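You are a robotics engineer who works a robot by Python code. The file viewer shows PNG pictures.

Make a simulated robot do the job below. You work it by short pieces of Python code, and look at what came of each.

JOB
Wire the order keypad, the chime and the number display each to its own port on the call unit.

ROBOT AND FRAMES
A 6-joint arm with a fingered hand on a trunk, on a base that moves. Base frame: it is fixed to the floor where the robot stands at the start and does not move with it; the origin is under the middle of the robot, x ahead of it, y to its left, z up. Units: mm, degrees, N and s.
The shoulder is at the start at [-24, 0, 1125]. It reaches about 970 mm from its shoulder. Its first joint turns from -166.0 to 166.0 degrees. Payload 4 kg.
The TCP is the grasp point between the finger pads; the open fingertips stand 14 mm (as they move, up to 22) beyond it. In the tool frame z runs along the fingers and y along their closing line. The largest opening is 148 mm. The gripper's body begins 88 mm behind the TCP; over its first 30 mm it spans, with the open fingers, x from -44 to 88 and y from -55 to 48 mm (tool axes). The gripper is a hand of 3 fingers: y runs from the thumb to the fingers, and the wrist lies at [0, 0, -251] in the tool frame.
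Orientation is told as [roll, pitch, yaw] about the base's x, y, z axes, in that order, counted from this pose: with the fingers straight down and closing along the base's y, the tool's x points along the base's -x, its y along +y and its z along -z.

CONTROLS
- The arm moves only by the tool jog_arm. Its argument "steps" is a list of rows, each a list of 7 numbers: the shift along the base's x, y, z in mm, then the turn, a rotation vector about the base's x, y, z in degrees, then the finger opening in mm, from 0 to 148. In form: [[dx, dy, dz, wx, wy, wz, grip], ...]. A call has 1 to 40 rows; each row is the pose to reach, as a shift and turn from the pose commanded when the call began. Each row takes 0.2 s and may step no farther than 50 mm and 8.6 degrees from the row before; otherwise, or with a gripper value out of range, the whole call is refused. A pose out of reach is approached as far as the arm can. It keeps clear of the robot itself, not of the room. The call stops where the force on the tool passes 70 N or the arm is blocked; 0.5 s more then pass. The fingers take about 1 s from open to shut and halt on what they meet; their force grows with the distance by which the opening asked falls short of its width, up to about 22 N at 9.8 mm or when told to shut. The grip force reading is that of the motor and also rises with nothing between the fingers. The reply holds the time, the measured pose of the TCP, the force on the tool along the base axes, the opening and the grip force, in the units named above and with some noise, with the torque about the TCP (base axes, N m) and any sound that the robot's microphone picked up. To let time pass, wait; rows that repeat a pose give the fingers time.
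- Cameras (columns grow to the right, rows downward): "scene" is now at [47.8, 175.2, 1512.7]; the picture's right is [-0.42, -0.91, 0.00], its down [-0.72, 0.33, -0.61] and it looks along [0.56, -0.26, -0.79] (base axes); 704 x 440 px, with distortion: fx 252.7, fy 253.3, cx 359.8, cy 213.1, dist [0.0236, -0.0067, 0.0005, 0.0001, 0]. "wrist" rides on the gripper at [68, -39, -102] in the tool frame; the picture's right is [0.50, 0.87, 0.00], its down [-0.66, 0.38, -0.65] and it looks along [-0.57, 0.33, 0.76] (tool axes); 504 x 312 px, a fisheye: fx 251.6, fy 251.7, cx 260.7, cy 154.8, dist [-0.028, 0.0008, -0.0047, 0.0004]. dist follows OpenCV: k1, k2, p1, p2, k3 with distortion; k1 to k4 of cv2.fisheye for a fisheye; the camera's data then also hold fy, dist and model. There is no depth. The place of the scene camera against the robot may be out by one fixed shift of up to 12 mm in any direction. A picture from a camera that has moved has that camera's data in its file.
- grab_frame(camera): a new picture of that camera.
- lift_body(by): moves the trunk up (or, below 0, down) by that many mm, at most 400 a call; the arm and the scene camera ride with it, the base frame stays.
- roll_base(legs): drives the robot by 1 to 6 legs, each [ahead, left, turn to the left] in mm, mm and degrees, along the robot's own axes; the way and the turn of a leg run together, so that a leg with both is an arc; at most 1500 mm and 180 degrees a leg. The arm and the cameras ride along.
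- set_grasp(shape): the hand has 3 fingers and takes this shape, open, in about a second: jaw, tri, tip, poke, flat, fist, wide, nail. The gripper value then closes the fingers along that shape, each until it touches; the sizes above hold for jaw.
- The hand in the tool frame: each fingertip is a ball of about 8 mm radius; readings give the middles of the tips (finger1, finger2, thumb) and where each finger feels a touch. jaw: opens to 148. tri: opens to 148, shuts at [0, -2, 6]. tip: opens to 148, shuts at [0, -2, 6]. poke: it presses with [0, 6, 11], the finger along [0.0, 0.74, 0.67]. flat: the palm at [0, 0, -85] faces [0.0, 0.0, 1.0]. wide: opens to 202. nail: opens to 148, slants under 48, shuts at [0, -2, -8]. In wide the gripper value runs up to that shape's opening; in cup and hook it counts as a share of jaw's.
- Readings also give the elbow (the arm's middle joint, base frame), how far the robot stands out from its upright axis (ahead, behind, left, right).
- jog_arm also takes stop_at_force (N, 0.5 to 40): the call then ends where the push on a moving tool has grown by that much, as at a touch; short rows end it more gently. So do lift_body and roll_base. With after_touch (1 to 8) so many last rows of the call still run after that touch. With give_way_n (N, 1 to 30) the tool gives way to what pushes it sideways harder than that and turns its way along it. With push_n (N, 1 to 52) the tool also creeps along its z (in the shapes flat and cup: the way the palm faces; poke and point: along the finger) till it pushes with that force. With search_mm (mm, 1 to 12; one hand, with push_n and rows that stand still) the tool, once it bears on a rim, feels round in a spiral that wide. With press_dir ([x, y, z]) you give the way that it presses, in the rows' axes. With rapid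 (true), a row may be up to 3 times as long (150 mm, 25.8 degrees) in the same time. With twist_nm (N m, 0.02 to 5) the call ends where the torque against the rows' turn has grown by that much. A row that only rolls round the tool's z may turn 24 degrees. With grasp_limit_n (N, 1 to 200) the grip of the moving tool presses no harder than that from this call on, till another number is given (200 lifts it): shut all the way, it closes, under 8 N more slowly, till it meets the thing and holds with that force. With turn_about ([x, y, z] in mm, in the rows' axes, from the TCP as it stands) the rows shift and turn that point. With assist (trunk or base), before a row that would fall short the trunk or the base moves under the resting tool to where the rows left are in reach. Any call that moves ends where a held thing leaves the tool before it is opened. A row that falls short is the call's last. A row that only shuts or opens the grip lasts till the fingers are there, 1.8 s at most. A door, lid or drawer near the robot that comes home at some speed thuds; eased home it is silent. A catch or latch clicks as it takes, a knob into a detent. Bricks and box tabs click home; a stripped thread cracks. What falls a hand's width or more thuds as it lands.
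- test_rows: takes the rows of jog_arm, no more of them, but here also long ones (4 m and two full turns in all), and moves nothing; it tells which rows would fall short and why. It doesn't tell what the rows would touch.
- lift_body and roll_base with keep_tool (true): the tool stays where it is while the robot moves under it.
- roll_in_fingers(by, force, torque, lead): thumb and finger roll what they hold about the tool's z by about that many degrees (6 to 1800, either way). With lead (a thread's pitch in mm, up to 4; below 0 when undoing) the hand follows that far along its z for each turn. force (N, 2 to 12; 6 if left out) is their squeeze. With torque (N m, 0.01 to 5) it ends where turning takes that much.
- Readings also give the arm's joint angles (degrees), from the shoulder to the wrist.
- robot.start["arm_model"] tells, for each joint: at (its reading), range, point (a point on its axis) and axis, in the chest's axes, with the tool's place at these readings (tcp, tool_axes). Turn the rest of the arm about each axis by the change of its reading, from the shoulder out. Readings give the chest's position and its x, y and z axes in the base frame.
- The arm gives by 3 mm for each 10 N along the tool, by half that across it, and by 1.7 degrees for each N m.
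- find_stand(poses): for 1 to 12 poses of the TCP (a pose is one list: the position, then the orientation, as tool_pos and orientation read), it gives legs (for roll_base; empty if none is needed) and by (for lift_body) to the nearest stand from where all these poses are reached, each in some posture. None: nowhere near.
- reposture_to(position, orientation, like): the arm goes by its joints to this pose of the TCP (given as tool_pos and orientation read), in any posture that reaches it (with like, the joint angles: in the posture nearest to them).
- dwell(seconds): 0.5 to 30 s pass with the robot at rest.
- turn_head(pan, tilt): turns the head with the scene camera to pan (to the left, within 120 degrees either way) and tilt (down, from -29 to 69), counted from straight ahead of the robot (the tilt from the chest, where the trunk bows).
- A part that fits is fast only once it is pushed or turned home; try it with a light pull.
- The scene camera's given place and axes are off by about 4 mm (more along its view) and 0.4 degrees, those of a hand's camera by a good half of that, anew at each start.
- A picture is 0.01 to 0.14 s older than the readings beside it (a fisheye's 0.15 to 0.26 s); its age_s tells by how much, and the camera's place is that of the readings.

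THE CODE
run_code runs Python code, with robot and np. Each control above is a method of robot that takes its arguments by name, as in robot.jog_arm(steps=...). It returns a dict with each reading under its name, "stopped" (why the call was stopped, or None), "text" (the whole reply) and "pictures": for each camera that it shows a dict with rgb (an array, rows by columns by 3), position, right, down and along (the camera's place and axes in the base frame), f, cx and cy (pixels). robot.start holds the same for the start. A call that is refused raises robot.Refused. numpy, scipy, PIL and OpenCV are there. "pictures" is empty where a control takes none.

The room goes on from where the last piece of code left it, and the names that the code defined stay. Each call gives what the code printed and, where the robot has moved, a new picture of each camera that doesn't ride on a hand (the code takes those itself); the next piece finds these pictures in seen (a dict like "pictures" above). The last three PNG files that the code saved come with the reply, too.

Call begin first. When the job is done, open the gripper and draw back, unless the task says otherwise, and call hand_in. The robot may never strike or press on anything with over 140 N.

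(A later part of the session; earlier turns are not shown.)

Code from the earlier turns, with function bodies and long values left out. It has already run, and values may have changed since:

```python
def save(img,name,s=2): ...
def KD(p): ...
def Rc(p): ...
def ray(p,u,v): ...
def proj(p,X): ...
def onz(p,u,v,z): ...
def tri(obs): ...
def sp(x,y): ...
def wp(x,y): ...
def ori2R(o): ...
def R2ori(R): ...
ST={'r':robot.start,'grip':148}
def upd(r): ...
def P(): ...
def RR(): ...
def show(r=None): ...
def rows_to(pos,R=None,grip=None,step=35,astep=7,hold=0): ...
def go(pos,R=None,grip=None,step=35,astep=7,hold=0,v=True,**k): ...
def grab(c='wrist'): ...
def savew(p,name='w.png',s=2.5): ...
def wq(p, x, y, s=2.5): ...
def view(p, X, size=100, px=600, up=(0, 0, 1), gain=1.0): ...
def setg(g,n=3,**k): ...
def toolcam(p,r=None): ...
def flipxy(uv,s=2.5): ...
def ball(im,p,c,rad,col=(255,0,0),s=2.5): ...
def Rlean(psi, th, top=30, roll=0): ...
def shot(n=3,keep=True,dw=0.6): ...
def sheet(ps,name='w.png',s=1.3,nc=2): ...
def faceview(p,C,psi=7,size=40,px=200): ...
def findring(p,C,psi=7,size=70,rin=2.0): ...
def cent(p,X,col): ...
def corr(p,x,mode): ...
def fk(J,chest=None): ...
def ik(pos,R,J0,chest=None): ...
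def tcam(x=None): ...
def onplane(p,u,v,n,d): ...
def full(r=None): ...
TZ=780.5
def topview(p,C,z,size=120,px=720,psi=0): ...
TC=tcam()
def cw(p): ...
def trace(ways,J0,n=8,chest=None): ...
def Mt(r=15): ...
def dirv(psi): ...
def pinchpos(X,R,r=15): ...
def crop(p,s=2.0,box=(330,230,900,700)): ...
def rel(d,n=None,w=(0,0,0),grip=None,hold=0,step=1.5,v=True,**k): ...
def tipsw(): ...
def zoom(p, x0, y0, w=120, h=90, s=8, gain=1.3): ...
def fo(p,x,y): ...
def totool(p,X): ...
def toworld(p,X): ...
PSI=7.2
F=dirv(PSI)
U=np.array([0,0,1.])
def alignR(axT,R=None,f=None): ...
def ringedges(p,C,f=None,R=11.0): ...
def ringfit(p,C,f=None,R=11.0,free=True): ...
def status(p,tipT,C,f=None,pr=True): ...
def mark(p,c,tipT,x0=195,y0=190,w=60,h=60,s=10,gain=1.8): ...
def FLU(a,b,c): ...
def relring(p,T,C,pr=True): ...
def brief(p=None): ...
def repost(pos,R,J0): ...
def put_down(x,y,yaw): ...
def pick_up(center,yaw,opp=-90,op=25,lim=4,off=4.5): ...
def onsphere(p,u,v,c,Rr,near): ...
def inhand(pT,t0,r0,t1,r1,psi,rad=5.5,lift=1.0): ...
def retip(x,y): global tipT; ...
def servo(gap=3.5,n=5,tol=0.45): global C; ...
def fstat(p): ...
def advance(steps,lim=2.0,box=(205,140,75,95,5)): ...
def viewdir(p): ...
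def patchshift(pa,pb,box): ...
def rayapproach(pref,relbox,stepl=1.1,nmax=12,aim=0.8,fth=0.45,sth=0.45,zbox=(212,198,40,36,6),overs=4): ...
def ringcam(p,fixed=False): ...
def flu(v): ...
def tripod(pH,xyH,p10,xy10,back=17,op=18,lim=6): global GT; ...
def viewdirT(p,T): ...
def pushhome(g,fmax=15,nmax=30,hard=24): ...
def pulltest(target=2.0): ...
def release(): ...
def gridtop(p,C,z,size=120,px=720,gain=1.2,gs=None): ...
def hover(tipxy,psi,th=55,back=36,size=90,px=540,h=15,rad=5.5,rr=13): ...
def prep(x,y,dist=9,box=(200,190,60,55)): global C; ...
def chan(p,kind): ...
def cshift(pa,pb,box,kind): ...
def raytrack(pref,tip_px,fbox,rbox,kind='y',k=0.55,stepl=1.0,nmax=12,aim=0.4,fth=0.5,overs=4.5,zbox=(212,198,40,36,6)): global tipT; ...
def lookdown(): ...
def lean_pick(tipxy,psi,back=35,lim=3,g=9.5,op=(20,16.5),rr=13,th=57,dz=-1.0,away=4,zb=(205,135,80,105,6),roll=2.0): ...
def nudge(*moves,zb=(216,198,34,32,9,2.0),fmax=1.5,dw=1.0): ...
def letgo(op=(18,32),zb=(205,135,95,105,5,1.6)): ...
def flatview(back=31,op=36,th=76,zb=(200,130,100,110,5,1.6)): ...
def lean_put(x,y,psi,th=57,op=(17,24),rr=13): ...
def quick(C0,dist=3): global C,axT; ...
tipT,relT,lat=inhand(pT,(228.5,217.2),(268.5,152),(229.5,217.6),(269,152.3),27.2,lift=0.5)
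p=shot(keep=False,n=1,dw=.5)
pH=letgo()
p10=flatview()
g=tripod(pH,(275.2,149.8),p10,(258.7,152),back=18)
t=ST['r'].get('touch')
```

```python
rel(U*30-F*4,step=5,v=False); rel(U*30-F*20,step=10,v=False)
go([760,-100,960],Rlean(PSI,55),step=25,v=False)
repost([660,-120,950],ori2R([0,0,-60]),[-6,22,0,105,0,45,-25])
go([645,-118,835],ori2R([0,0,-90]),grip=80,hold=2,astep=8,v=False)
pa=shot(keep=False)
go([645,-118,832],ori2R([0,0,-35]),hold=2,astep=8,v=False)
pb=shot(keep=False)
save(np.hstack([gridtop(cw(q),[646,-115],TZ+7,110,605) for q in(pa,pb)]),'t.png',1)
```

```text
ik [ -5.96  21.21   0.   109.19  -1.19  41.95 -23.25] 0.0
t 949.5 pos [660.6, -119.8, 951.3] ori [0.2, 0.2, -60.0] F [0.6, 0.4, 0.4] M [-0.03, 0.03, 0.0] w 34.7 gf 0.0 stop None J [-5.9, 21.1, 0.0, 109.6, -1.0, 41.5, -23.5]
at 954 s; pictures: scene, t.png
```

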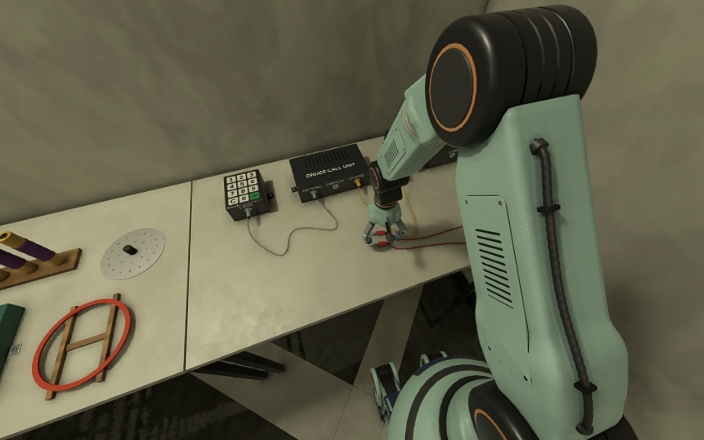

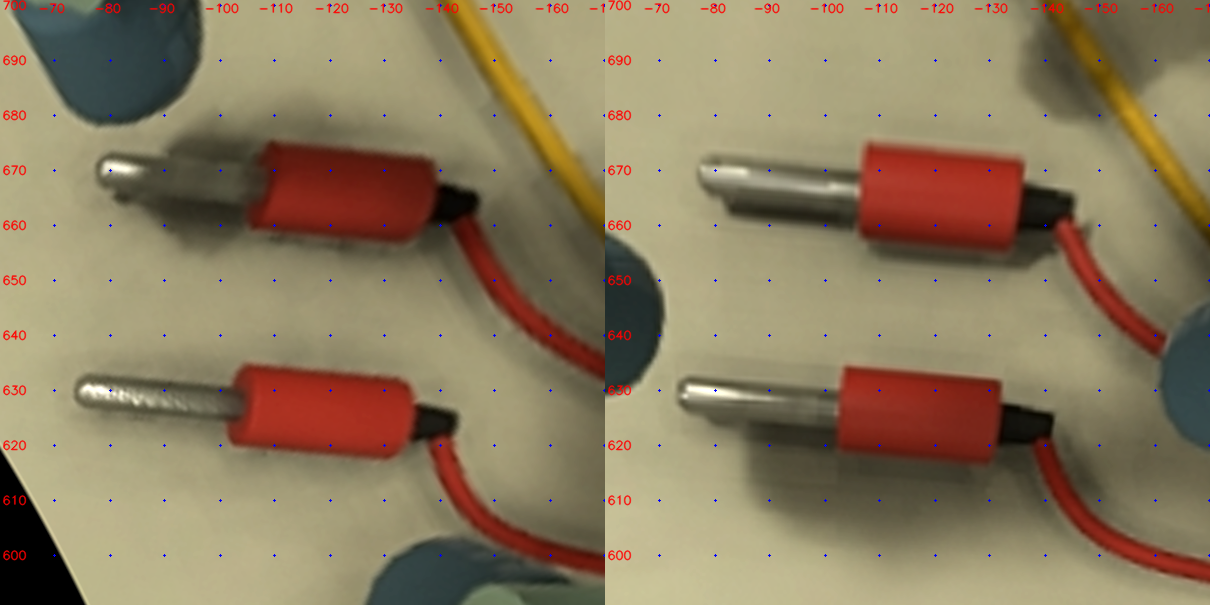

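```python
pick_up([665.7,-121.5],-95.2,op=30,lim=4.5,off=4.7)
```

```text
touch z 795.2 w 20.0 gf 2.8 [[14.4, 9.7, 5.0], [-13.3, 8.9, 4.7], [0.6, -17.9, 6.2]] [[12.4, 4.5, 6.4], [-13.1, 1.9, 5.7], [-0.3, -11.7, 7.2]] None
at 965 s; pictures: scene, w.png
```

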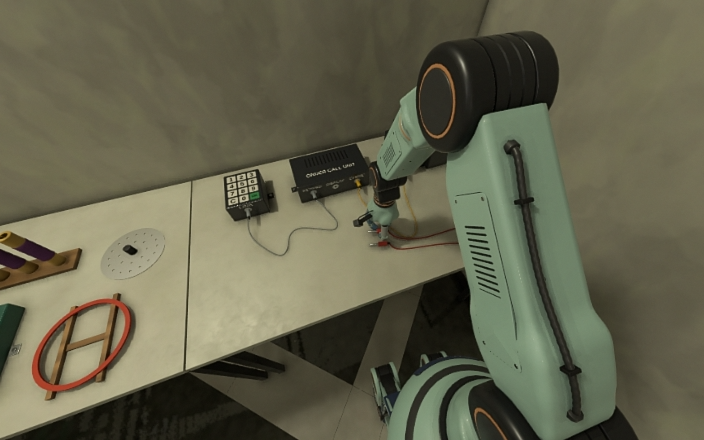

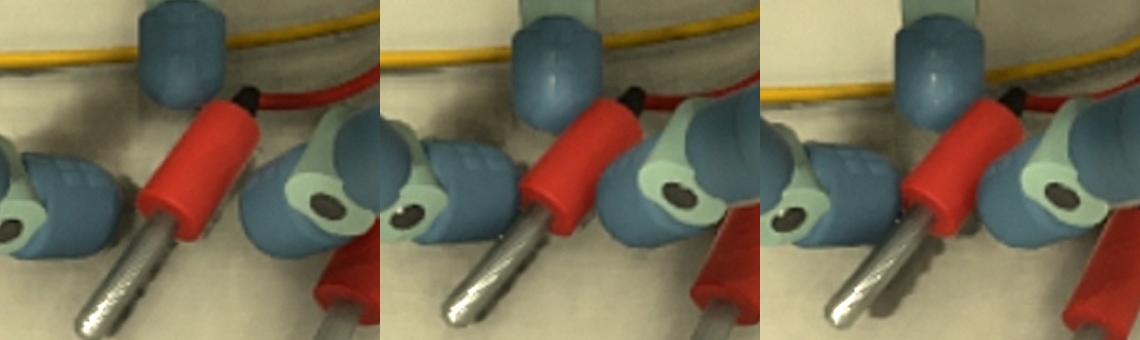

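```python
go([680,-125,880],ori2R([0,0,-100]),step=12,v=False)
go([760,-230,895],ori2R([0,0,-125]),step=15,astep=4,v=False); print(ST['r'].get('touch'))
go([795,-380,880],ori2R([0,0,-155]),step=15,astep=4,v=False); print(ST['r'].get('touch'))
go([795,-482,835],ori2R([0,0,-170]),step=15,astep=4,hold=1); print(ST['r'].get('touch'))
pb=shot(keep=False,n=1); savew(pb,s=1.4)
```

```text
[[11.3, 4.4, 4.9], [-13.7, 1.8, 6.7], [0.0, -12.3, 7.6]]
[[12.3, 4.0, 5.5], [-13.1, 2.7, 5.6], [-0.7, -12.7, 7.3]]
t 973.4 pos [793.8, -480.1, 833.0] ori [0.0, -0.1, -170.3] F [0.1, 0.8, -0.3] M [-0.01, 0.01, 0.01] w 20.0 gf 2.9 stop None J [27.3, 61.7, 0.0, 51.6, 4.0, 60.0, 51.2]
[[11.1, 4.1, 6.0], [-13.0, 2.1, 5.7], [0.3, -12.1, 7.2]]
at 974 s; pictures: scene, w.png
```

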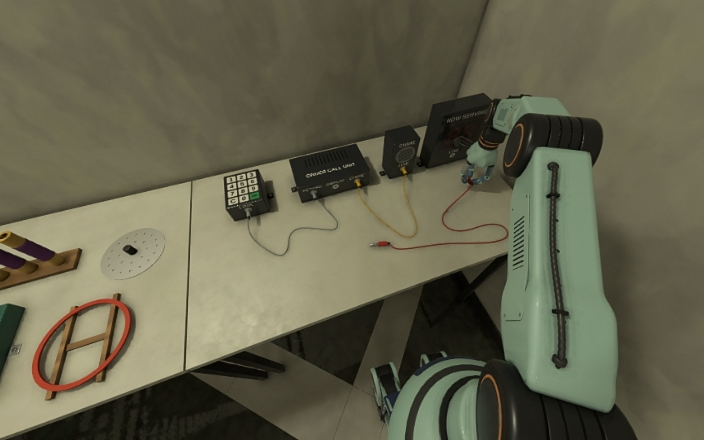

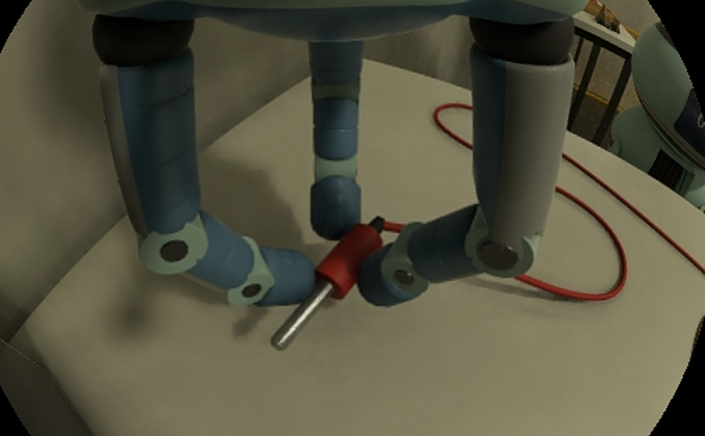

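```python
go([802,-484,825],ori2R([0,0,172]),step=8,astep=4,v=False)
put_down(802,-484,172)
pb=shot(keep=False)
save(gridtop(cw(pb),[805,-482],TZ+7,120,540,1.5),'t.png',1)
go([740,-440,950],ori2R([0,0,-160]),grip=28,v=False)
repost([780,-470,940],Rlean(0,55,roll=2),[38,40,0,105,-55,-35,90])
```

```text
down z 794.9 3.2
ik [ 38.45  38.16   0.   106.28 -63.04 -39.65  97.9 ] 0.0
t 987.7 pos [780.5, -471.0, 940.3] ori [33.3, 46.5, -136.5] F [0.2, -0.6, -0.5] M [-0.01, -0.02, 0.04] w 28.6 gf 0.1 stop None J [38.4, 38.1, 0.0, 106.1, -63.3, -39.4, 98.3]
at 988 s; pictures: scene, t.png
```

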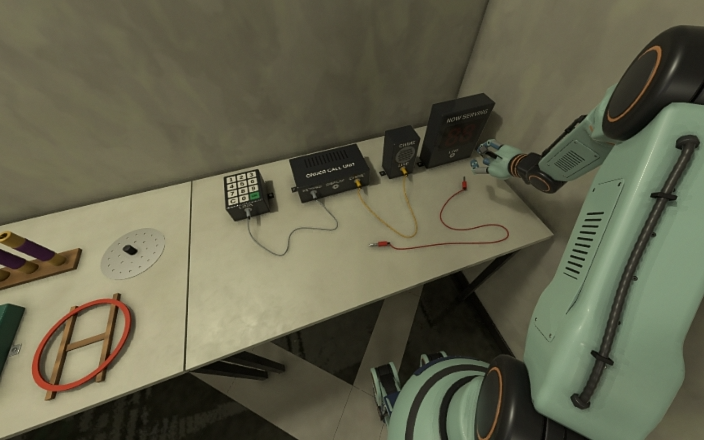

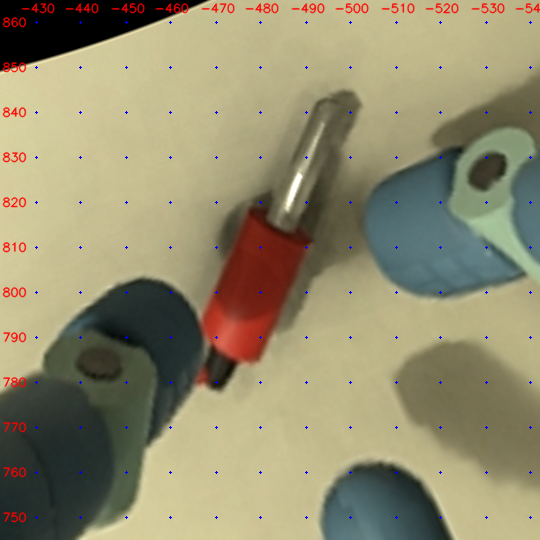

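```python
pb=hover([843,-496],-23,th=57,back=47,size=100,px=550,h=18,rad=7,rr=14.7)
```

```text
t 990.6 pos [800.3, -474.8, 813.4] ori [34.9, 48.3, -158.4] F [0.1, -0.1, 0.0] M [0.03, -0.03, 0.0] w 28.6 gf 0.1 stop None J [28.0, 54.0, 0.0, 103.7, -11.0, -42.1, 70.8]
at 991 s; pictures: scene, t.png
```

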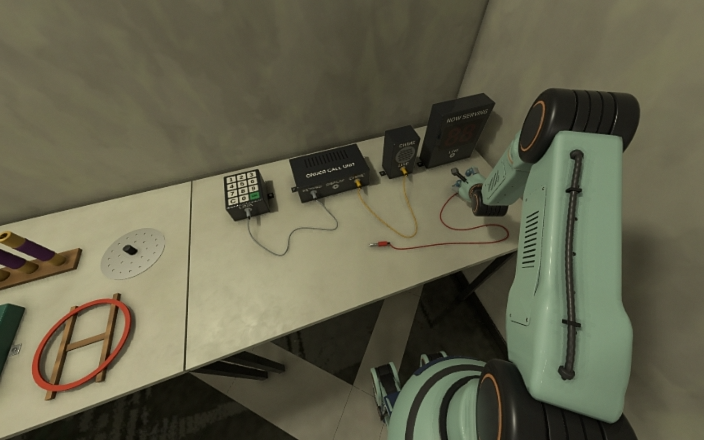

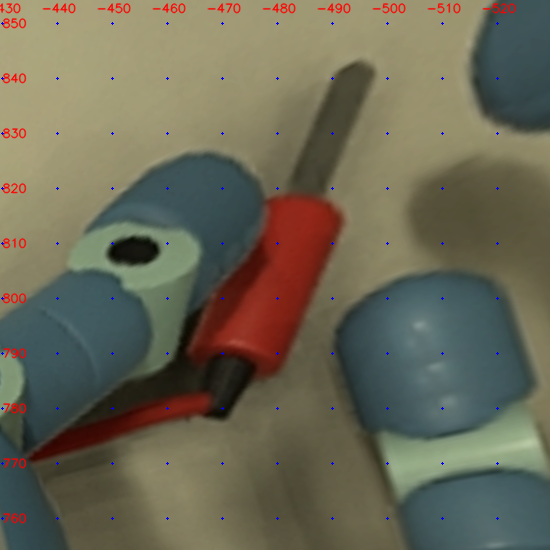

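```python
pT,pc=lean_pick([842.3,-495.3],-22.5,back=48,lim=4,g=12,op=(24,20),rr=14.7,th=57,away=0,zb=(200,130,90,110,5))
```

```text
touch [ 795.5 -476.1  804.7] None
w 14.9 gf 2.7 [[10.1, 6.2, 4.3], [-11.2, 6.7, 5.6], [-0.3, -13.9, 5.1]] [None, [-11.1, 1.1, 10.1], [-4.9, -10.4, 7.5]]
w 12.7 gf 0.0 [[12.2, 7.5, 5.8], [-12.1, 6.4, 5.6], [0.4, -13.7, 5.8]] None stopped in row 5: the held thing left the tool; the commanded pose is now the measured one
at 1000 s; pictures: scene, z.png
```

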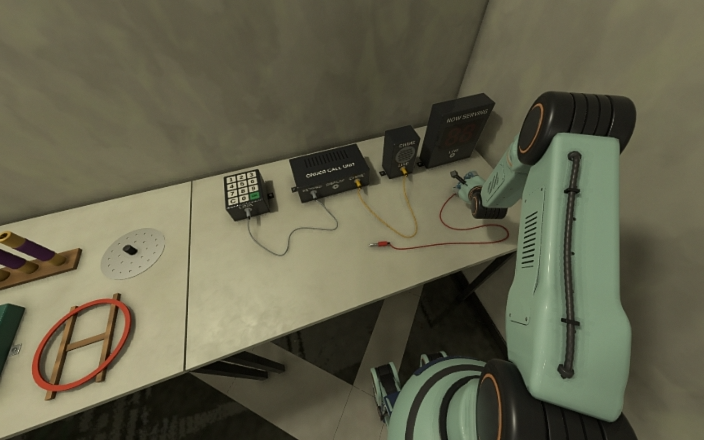

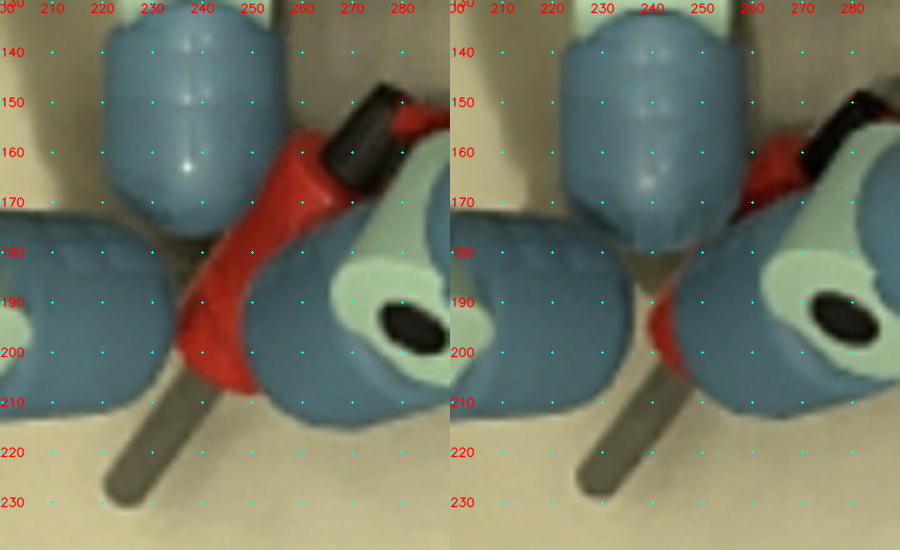

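```python
def lean_pick(tipxy,psi,back=35,lim=3,g=9.5,op=(20,16.5),rr=13,th=57,dz=-1.0,away=4,zb=(205,135,80,105,6),roll=2.0):
    G=np.array([tipxy[0],tipxy[1],TZ+5.5])-dirv(psi)*back; Rg=Rlean(psi,th,roll=roll)
    rel([0,0,0],grip=op[0]+3,hold=2,v=False,grasp_limit_n=200)
    go(pinchpos(G+[0,0,13],Rg,rr),Rg,hold=1,step=3,v=False)
    go(pinchpos(G+[0,0,9],Rg,rr),Rg,hold=2,step=3,grip=op[0],v=False)
    rel([0,0,0],grip=op[1],hold=2,v=False)
    for i in range(3):
        rel([0,0,-10],step=1,stop_at_force=3,v=False); print('touch',P(),ST['r'].get('touch'))
        if ST['r'].get('touch') or P()[2]<800: break
    rel([0,0,dz],n=1,grip=g,hold=5,grasp_limit_n=lim,v=False)
    pb=shot(keep=False,dw=.5); r=ST['r']; print('w',r['gripper_width'],'gf',r['gripper_force'],r['fingertips'],r.get('touch'))
    rel(U*9-F*away,step=2,hold=1,v=False); st=ST['r']['stopped']
    pc=shot(keep=False,dw=.5); r=ST['r']; print('w',r['gripper_width'],'gf',r['gripper_force'],r['fingertips'],r.get('touch'),st)
    save(np.hstack([zoom(q,*zb,1.6) for q in(pb,pc)]),'z.png',1)
    return pb,pc
X=onz(*fo(cw(pc),229.3,225.5),TZ+7); Y=onz(*fo(cw(pc),283.5,150.5),TZ+7); ps_=np.degrees(np.arctan2(*(X-Y)[[1,0]])); print(X,Y,ps_,np.linalg.norm(X-Y))
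pT,pc=lean_pick(X+dirv(ps_)*3,ps_,back=49,lim=4,g=12,op=(24,20),rr=14.7,th=57,away=0,zb=(200,130,90,110,5))
```

```text
[ 841.58 -494.87  787.5 ] [ 780.53 -469.26  787.5 ] -22.760775058670035 66.20924614544869
touch [ 797.5 -477.3  799.5] [None, [-21.6, 8.1, 10.5], None]
w 16.0 gf 3.0 [[8.6, 5.1, 3.8], [-12.7, 9.5, 4.5], [0.1, -14.7, 4.7]] [None, [-9.8, 2.6, 6.0], [-3.4, -10.5, 5.0]]
w 16.1 gf 3.4 [[8.6, 5.1, 3.8], [-12.3, 8.2, 5.7], [0.1, -15.8, 4.9]] [None, [-10.7, 2.0, 5.7], [-1.9, -10.2, 4.3]] None
at 1009 s; pictures: scene, z.png
```

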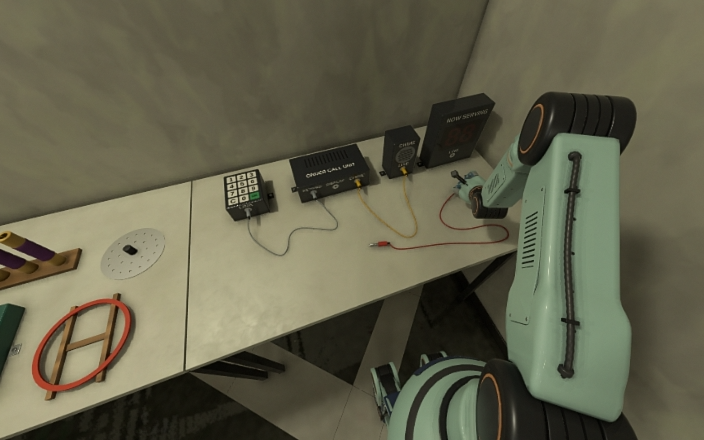

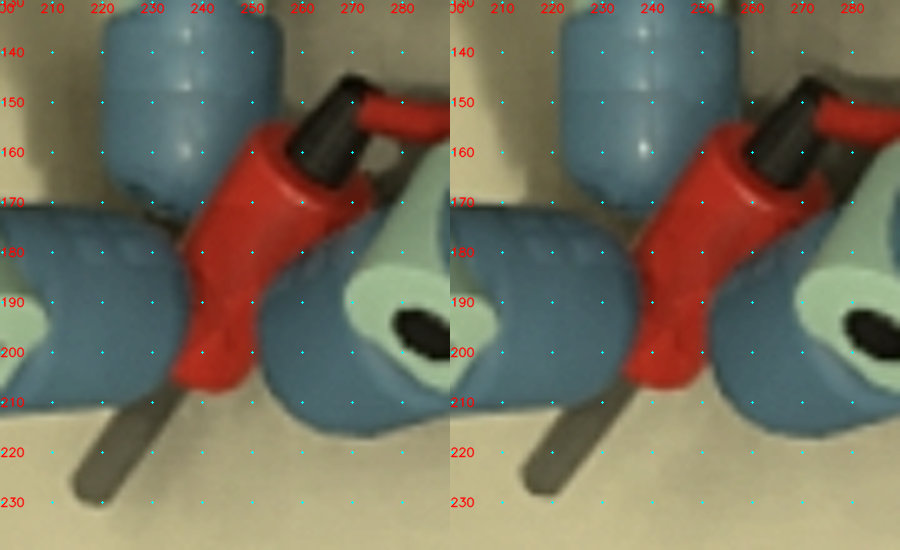

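```python
def debias(d=4.3):
    global tipT,relT
    for nm in('tipT','relT'):
        X=globals()[nm]; v=X-TC['position']; globals()[nm]=X-v/np.linalg.norm(v)*d
tipT,relT,lat=inhand(pT,(218.7,226),(271,147.5),(218.7,224.3),(272,148),-22.7,rad=7,lift=0.5)
debias()
axT=(tipT-relT)/np.linalg.norm(tipT-relT); print(RR()@axT); Ri=alignR(axT); C=np.array([920.5,-470,827.])
rel(U*25,step=5,v=False)
go(C-F*28-Ri@tipT,Ri,step=7,astep=3,hold=1)
p1=shot(keep=False,dw=.5); C,d=status(p1,tipT,C); print(ST['r'].get('touch'))
save(np.hstack([mark(p1,C,tipT,180,195,75,70,s=7),gridtop(cw(p1),[910,-465],TZ,122,490,1.5)]),'z.png',1)
```

```text
len 65.20834659300886 psi -22.23657834942307
tip0 [13.28  9.4  45.01] plane [13.12  9.26 42.53] sphere [11.96 10.32 45.78] dirs [ 58.08 -23.72   1.73] [ 59.81 -25.99  -0.49]
[ 0.92 -0.4  -0.  ]
t 1013.4 pos [848.7, -480.0, 835.1] ori [35.7, 47.9, -126.9] F [-0.4, -0.6, -0.2] M [-0.02, -0.02, -0.01] w 16.0 gf 2.9 stop None J [36.4, 58.9, 0.0, 83.7, -68.3, -43.1, 99.4]
ring [ 925.11 -471.55  826.74] 58 0.09 hole-tip fwd/left/up [34.17 -1.22 -0.36]
[None, [-11.9, 2.5, 6.0], [-2.6, -9.5, 4.6]]
at 1014 s; pictures: scene, z.png
```

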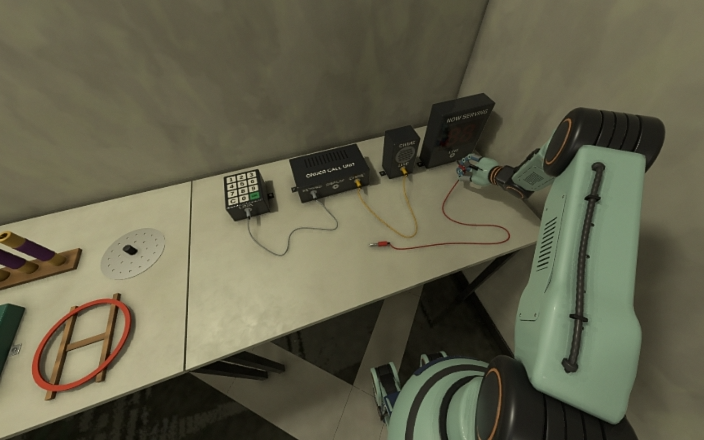

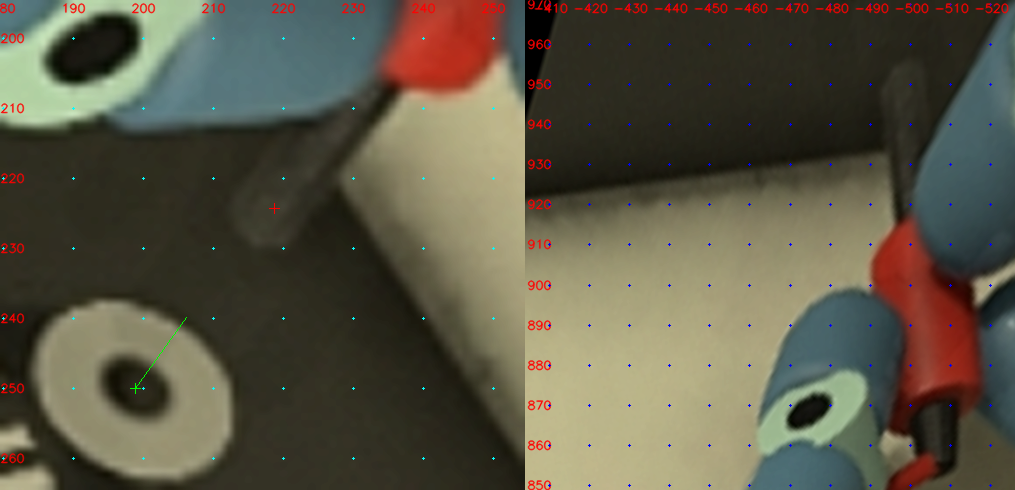

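```python
def setpx(x,y):
    global tipT
    D0=np.linalg.norm(tipT-TC['position']); o,dd=ray(*fo(TC,x,y)); tipT=o+dd*D0
def servo2(gap=6,n=4,tol=0.6):
    for i in range(n):
        p=shot(keep=False,n=2,dw=.5); c=fstat(p); d=c-toworld(p,tipT); e=d-F*(d@F)
        if (np.linalg.norm(e)<tol and abs(d@F-gap)<1.5) or i==n-1: break
        rel(e*0.8+F*max(0,(d@F-gap))*0.8,step=1.5,hold=1,v=False)
    return p,c
setpx(217.8,225.2)
rel(C-F*12-toworld(p1,tipT),step=4,hold=1,v=False)
p4,c4=servo2()
save(mark(p4,c4,tipT,195,200,55,55,s=9),'z.png',1)
```

```text
n 53 hole-tip [11.04  0.46 -0.28] force [-0.18 -0.13 -0.27] [None, [-10.6, 2.1, 5.5], [-3.5, -10.4, 5.4]]
n 54 hole-tip [ 8.6  -1.39 -0.42] force [-0.26 -0.05  0.  ] [None, [-10.8, 1.7, 7.2], [-2.4, -9.7, 5.8]]
n 46 hole-tip [4.91 0.18 0.7 ] force [ 0.27  0.08 -0.02] [None, [-10.6, 1.5, 5.0], [-2.9, -10.0, 5.1]]
n 46 hole-tip [5.01 0.14 0.61] force [ 0.35  0.31 -0.02] [None, [-10.8, 1.6, 5.9], [-2.8, -9.5, 5.0]]
at 1020 s; pictures: scene, z.png
```

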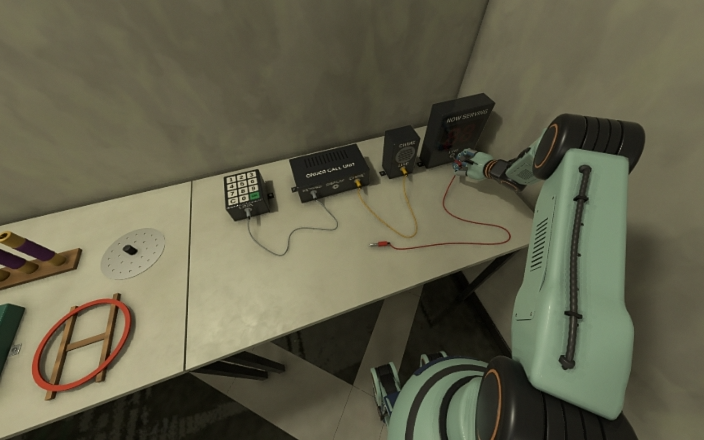

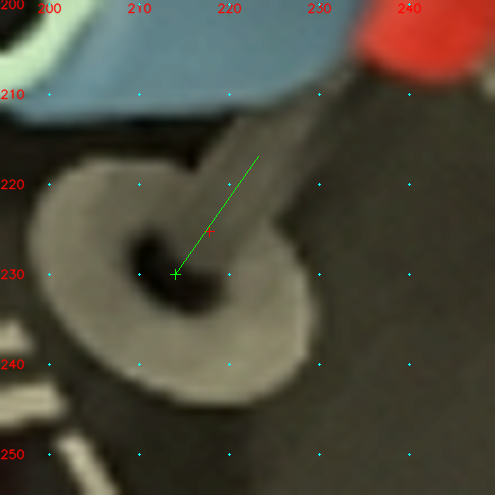

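```python
ZB=(195,195,55,55,6,2.0)
o=nudge((0,0,0),(2,0,0.4),(2,0,0),(1.5,0,0),(1.5,0,0),zb=ZB,dw=0.6)
```

```text
n 46 hole-tip [5.01 0.17 0.62] force [ 0.04  0.01 -0.45] [None, [-11.3, 2.2, 6.2], [-2.7, -10.1, 6.2]]
n 41 hole-tip [ 3.08 -0.21 -0.64] force [-0.2  -0.01 -0.16] [None, [-11.4, 2.3, 6.7], [-4.0, -11.3, 5.7]]
n 42 hole-tip [1.28 0.57 0.19] force [-0.21  0.12 -0.13] [None, [-9.9, 1.5, 6.3], [-2.8, -11.2, 6.3]]
n 42 hole-tip [ 0.94 -0.44 -1.48] force [ 0.04  0.17 -0.04] [None, [-10.5, 1.9, 5.3], [-2.4, -11.4, 6.2]]
n 40 hole-tip [-1.25 -0.63 -1.73] force [-0.38  0.07 -0.02] [None, [-10.1, 2.1, 6.7], [-2.5, -9.9, 4.7]]
at 1027 s; pictures: scene, z.png
```

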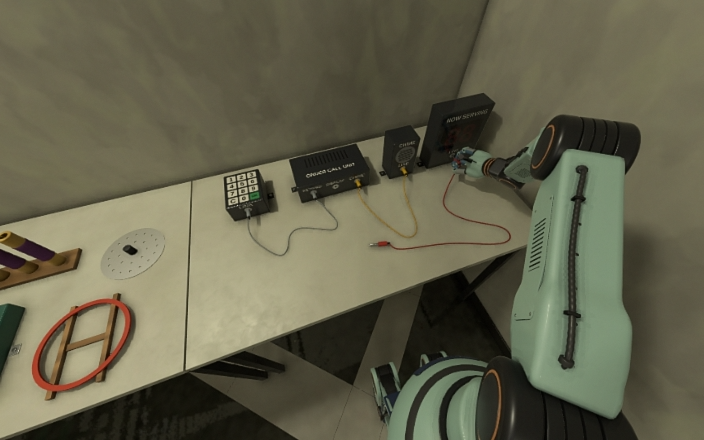

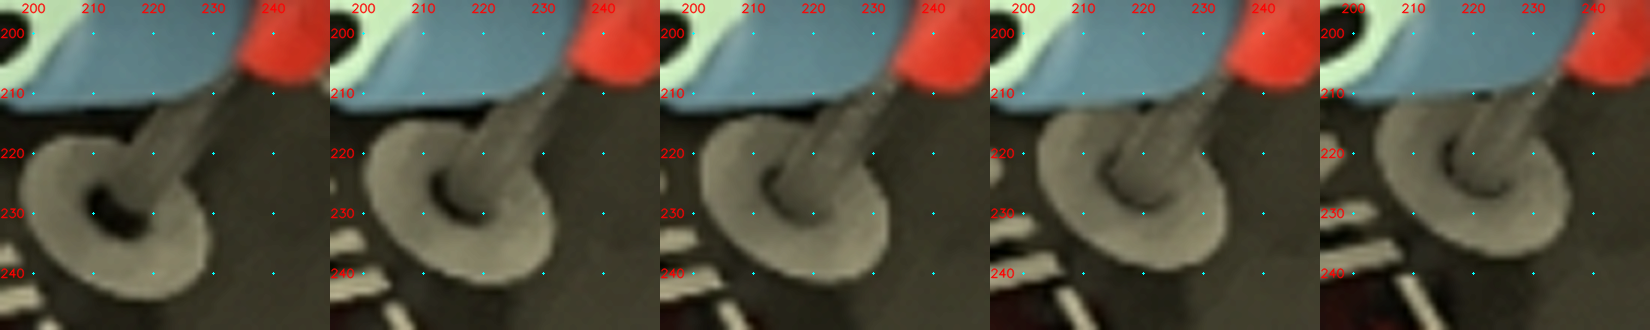

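```python
ZB=(198,185,55,55,6,2.0)
o=nudge((2,0,0),(2,0,0),(2,0,0),(2,0,0),(2,0,0),zb=ZB,dw=0.6)
```

```text
n 40 hole-tip [-3.3   0.18 -0.65] force [-0.13 -0.   -0.09] [None, [-11.2, 2.9, 6.8], [-2.8, -9.9, 6.3]]
n 39 hole-tip [-4.76 -0.22 -1.9 ] force [-1.17 -0.11  0.04] [None, [-11.2, 1.7, 5.9], [-2.9, -11.5, 5.7]]
n 37 hole-tip [-6.91 -0.13 -0.97] force [-3.69 -0.2   0.06] [None, [-10.9, 1.6, 5.4], [-2.9, -11.2, 5.7]]
at 1031 s; pictures: scene, z.png
```

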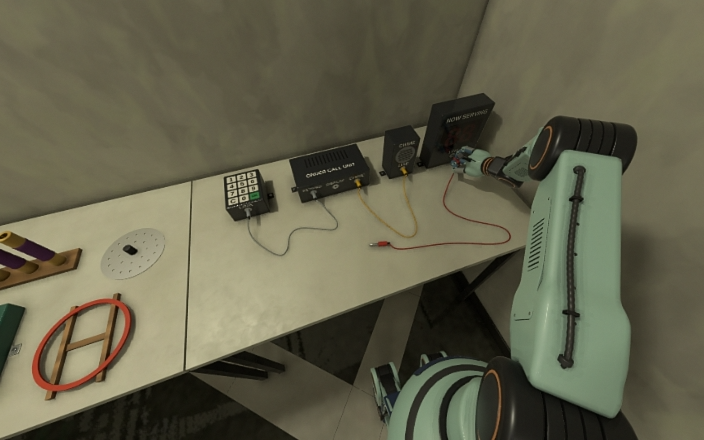

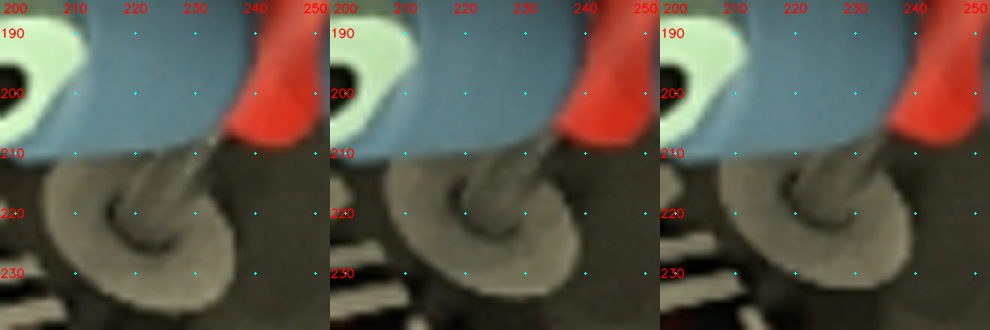

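```python
ZB=(205,160,75,80,6,1.8)
o=nudge((0,0,-0.7),(0.8,0,0),(0.8,0,0),zb=ZB,dw=0.6,fmax=5.5)
print(ST['r']['text'])
```

```text
n 38 hole-tip [-6.86  0.27 -0.43] force [-3.   -0.28  0.67] [None, [-11.3, 1.9, 5.9], [-3.6, -10.4, 6.3]]
n 37 hole-tip [-7.41 -0.09 -0.41] force [-3.26 -1.18  0.65] [None, [-10.9, 1.9, 6.5], [-3.1, -10.8, 6.5]]
n 37 hole-tip [-8.11  0.28  0.44] force [-4.39 -0.61  0.99] [None, [-11.4, 1.9, 6.5], [-2.6, -11.5, 6.1]]
time_s: 1035.9
tool_pos: [890.2, -475.7, 834.5]
orientation: [35.8, 47.9, -126.9]
wrist_force: [-3.9, -1.2, 0.6]
mean force: [-4.28, -1.16, 0.99]
moment: [-0.02, 0.05, -0.02]
gripper_width: 15.7
gripper_force: 4.4
shape: tri
fingertips: [[7.2, 3.3, 3.3], [-12.9, 7.4, 5.0], [0.2, -15.4, 6.0]]
touch: [-, [-11.4, 1.9, 6.5], [-2.6, -11.5, 6.1]]
joint angles: [33.8, 62.1, 0.0, 75.1, -71.4, -39.6, 106.3]
elbow: [493.2, -361.9, 1226.9]
trunk travel left (down, up): [-273.0, 43.0]
robot x, y, heading: [217.0, -167.3, 0.1]
stands out: [695.0, 279.0, 347.0, 400.0]
chest position: [161.1, -168.1, 1127.2]
chest axes: [[0.9911, -0.0007, -0.1335], [0.0007, 1.0, 0.0001], [0.1335, -0.0002, 0.9911]]
head pan, tilt: [-12.0, 54.9]
at 1036 s; pictures: scene, z.png
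```

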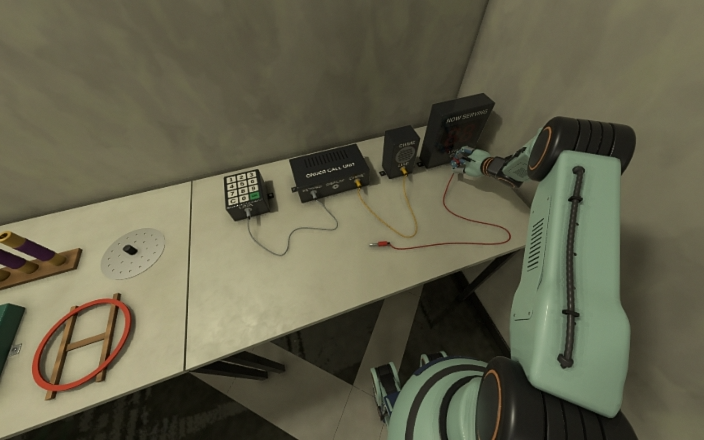

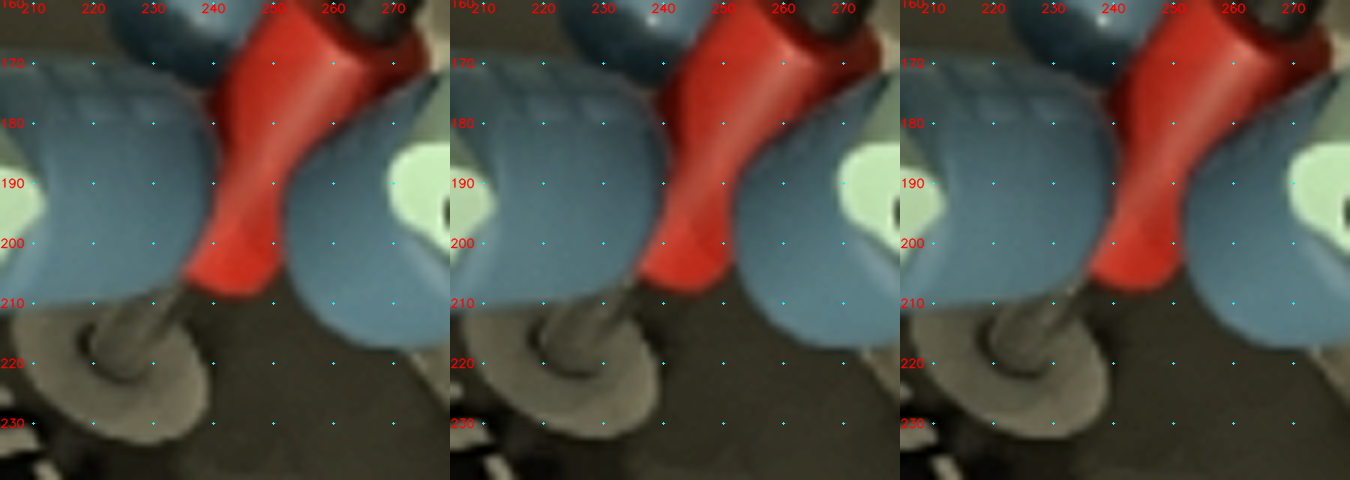

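```python
o=nudge((0,-0.5,0.6),(0.8,-0.2,0.2),(0.8,0,0),(0.8,0,0),zb=ZB,dw=0.5,fmax=6)
print(ST['r']['gripper_force'],ST['r']['fingertips'])
```

```text
n 37 hole-tip [-7.6   0.12 -0.87] force [-3.31 -0.33  0.43] [None, [-11.3, 2.4, 5.7], [-3.3, -10.9, 5.7]]
n 37 hole-tip [-7.95  0.55 -0.94] force [-3.67  0.33  0.24] [None, [-11.1, 1.6, 5.8], [-3.4, -10.7, 6.0]]
n 37 hole-tip [-10.09   1.26   0.02] force [-3.94  0.14  0.31] [None, [-11.1, 1.8, 5.6], [-3.1, -10.9, 6.9]]
n 35 hole-tip [-10.01   0.73  -0.83] force [-3.6   0.18  0.45] [None, [-11.1, 2.2, 5.1], [-3.4, -10.7, 5.8]]
4.1 [[7.2, 3.3, 3.3], [-12.9, 7.4, 5.0], [0.2, -15.4, 6.0]]
at 1042 s; pictures: scene, z.png
```

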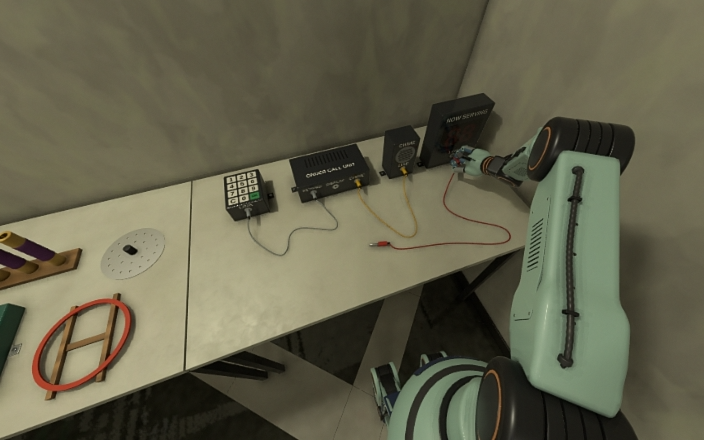

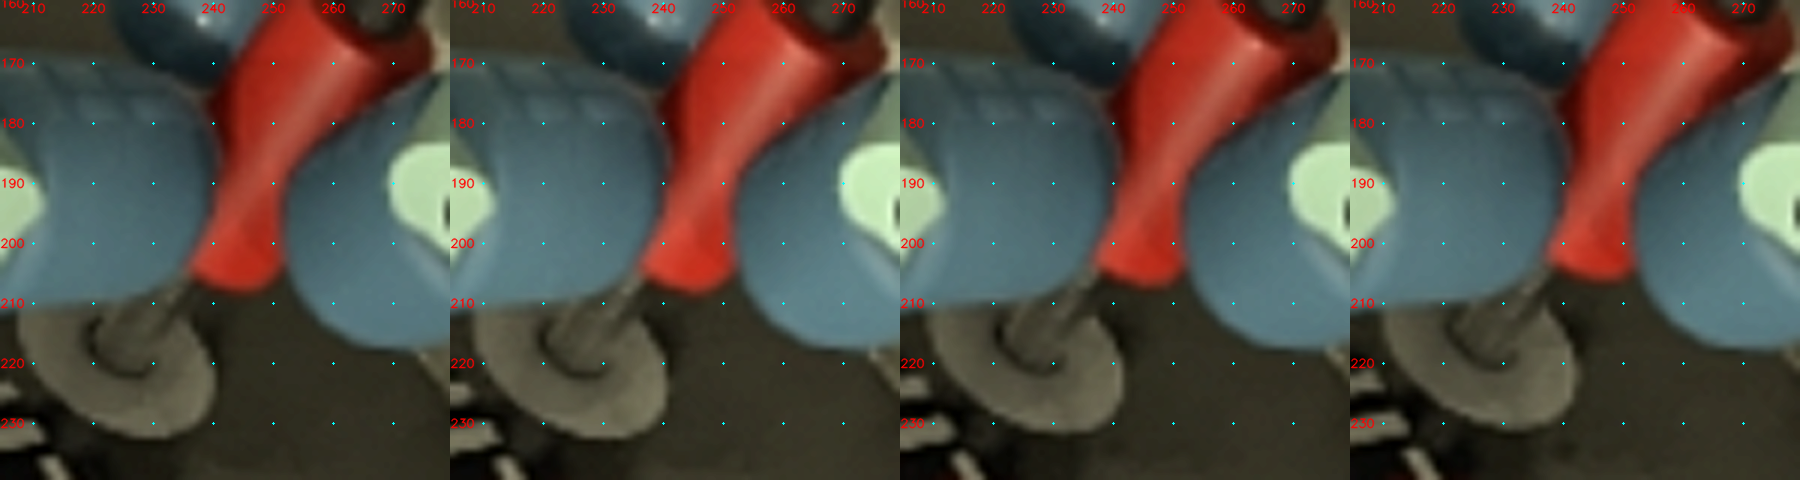

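```python
o=nudge((-1.2,0,0),(-1,0,0),(-0.8,0,0),zb=ZB,dw=0.5,fmax=6)
print(ST['r']['gripper_force'],ST['r']['fingertips'],P())
```

```text
n 37 hole-tip [-9.78  0.9  -0.9 ] force [-2.94 -0.04 -0.17] [None, [-11.2, 2.5, 5.7], [-3.2, -11.3, 6.2]]
n 37 hole-tip [-9.99  1.05  0.24] force [-1.46  0.33  1.01] [None, [-10.3, 2.1, 6.0], [-3.2, -9.8, 6.1]]
n 37 hole-tip [-9.7  1.  -0. ] force [-0.65  0.44  0.62] [None, [-10.6, 1.4, 5.8], [-2.8, -10.1, 6.3]]
3.3 [[7.2, 3.3, 3.3], [-11.5, 8.1, 4.7], [0.0, -15.3, 6.1]] [ 891.7 -475.   834.9]
at 1046 s; pictures: scene, z.png
```

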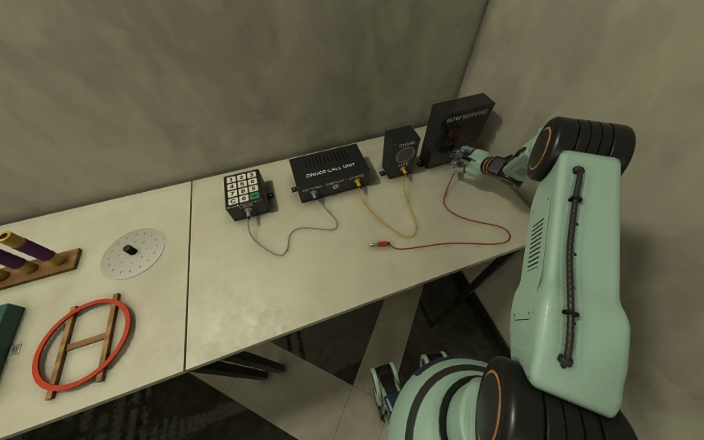

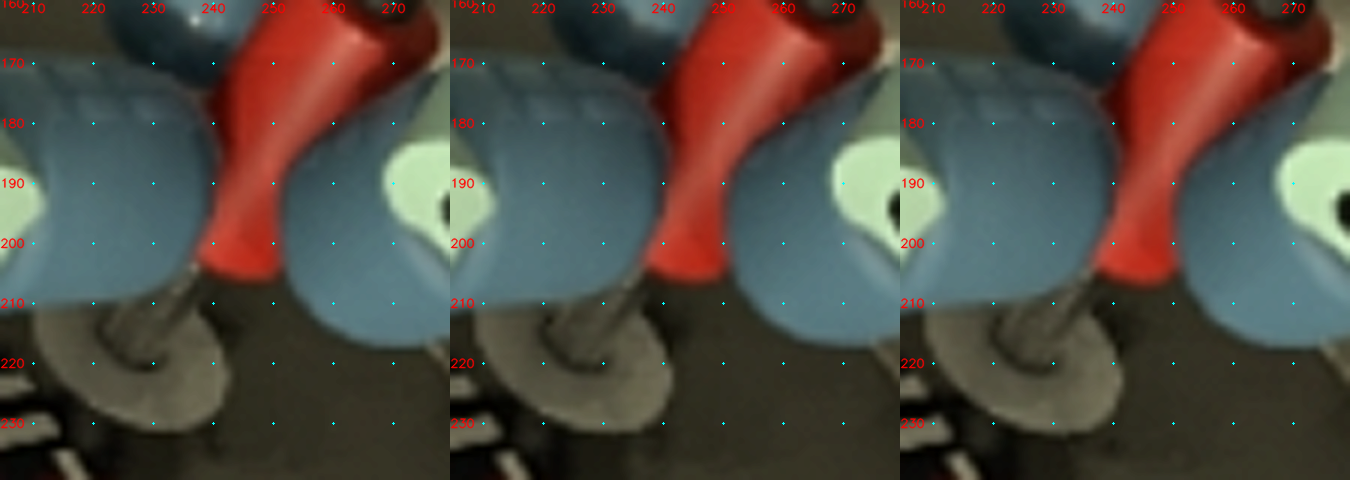

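```python
o=nudge((-0.9,0,0.2),(-0.8,0,0),zb=ZB,dw=0.5,fmax=6)
print(ST['r']['gripper_force'],ST['r']['fingertips'],P())
```

```text
n 37 hole-tip [-8.57  0.37 -0.84] force [1.17 0.16 0.67] [None, [-10.6, 1.9, 5.4], [-2.5, -10.0, 6.0]]
n 38 hole-tip [-8.14  0.65 -0.73] force [ 1.72 -0.2   0.91] [None, [-10.6, 1.8, 6.1], [-2.6, -9.9, 6.6]]
3.9 [[7.2, 3.3, 3.3], [-12.5, 8.5, 4.9], [0.0, -15.3, 6.1]] [ 890.3 -476.5  834.8]
at 1049 s; pictures: scene, z.png
```

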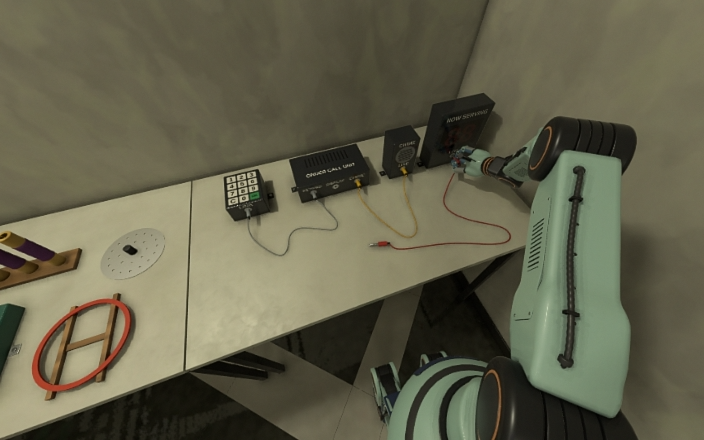

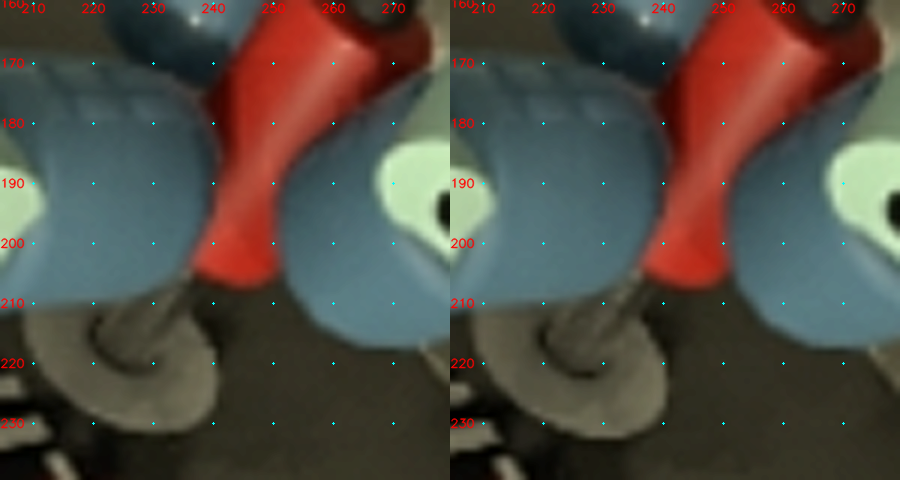

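```python
o=nudge((2.0,0,0),(1.5,0,0),zb=ZB,dw=0.5,fmax=6)
pH=letgo(op=(22,38),zb=(200,120,110,120,6,1.6))
```

```text
n 38 hole-tip [-8.8   0.88 -0.83] force [-1.42  0.34  0.45] [None, [-10.7, 2.1, 6.6], [-3.4, -9.8, 5.8]]
n 38 hole-tip [-8.57  0.38 -1.89] force [-3.47  0.22  0.59] [None, [-11.4, 1.7, 6.4], [-2.5, -9.8, 6.1]]
at 1055 s; pictures: scene, z.png, y.png
```

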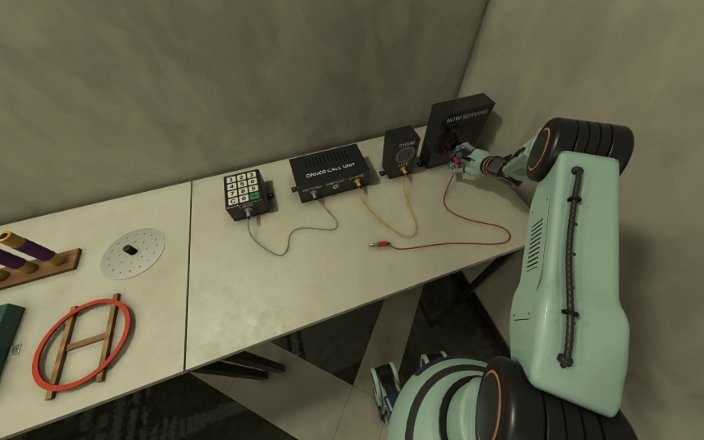

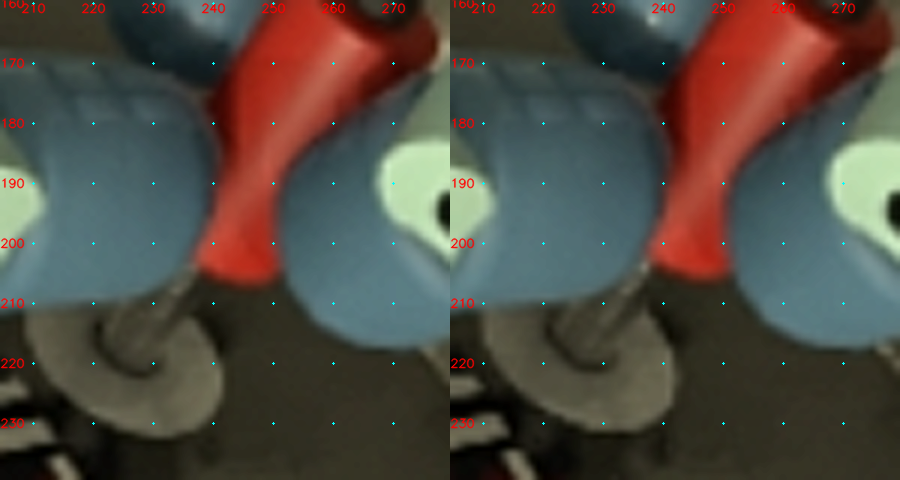

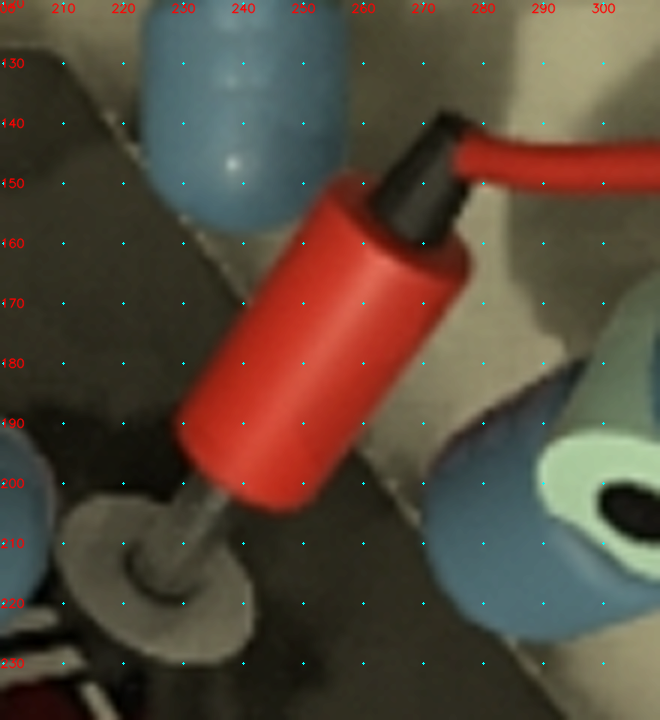

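```python
p10=flatview(back=43,op=40,zb=(195,120,115,125,6,1.6))
print(ST['r']['text'])
```

```text
t 1056.5 pos [877.0, -477.7, 831.0] ori [62.9, 57.0, -106.3] F [-0.1, 0.1, 0.6] M [0.02, -0.01, 0.02] w 41.9 gf 0.0 stop None J [35.7, 68.7, 0.0, 78.3, -50.7, -60.2, 84.2]
time_s: 1057.1
tool_pos: [877.2, -477.5, 831.1]
orientation: [62.9, 57.1, -106.2]
wrist_force: [0.1, -0.5, -0.4]
mean force: [0.46, 0.1, 0.14]
moment: [0.01, 0.0, -0.01]
gripper_width: 41.9
gripper_force: 0.0
shape: tri
fingertips: [[23.8, 14.6, 6.3], [-24.3, 14.0, 5.6], [0.1, -28.2, 5.8]]
joint angles: [35.7, 68.7, 0.0, 78.3, -50.7, -60.3, 84.2]
elbow: [496.9, -380.9, 1186.3]
trunk travel left (down, up): [-273.0, 43.0]
robot x, y, heading: [217.0, -167.3, 0.1]
stands out: [686.0, 279.0, 347.0, 396.0]
chest position: [161.5, -168.0, 1127.2]
chest axes: [[0.991, -0.0007, -0.1339], [0.0007, 1.0, 0.0], [0.1339, -0.0001, 0.991]]
head pan, tilt: [-12.0, 54.9]
at 1057 s; pictures: scene, z.png
```

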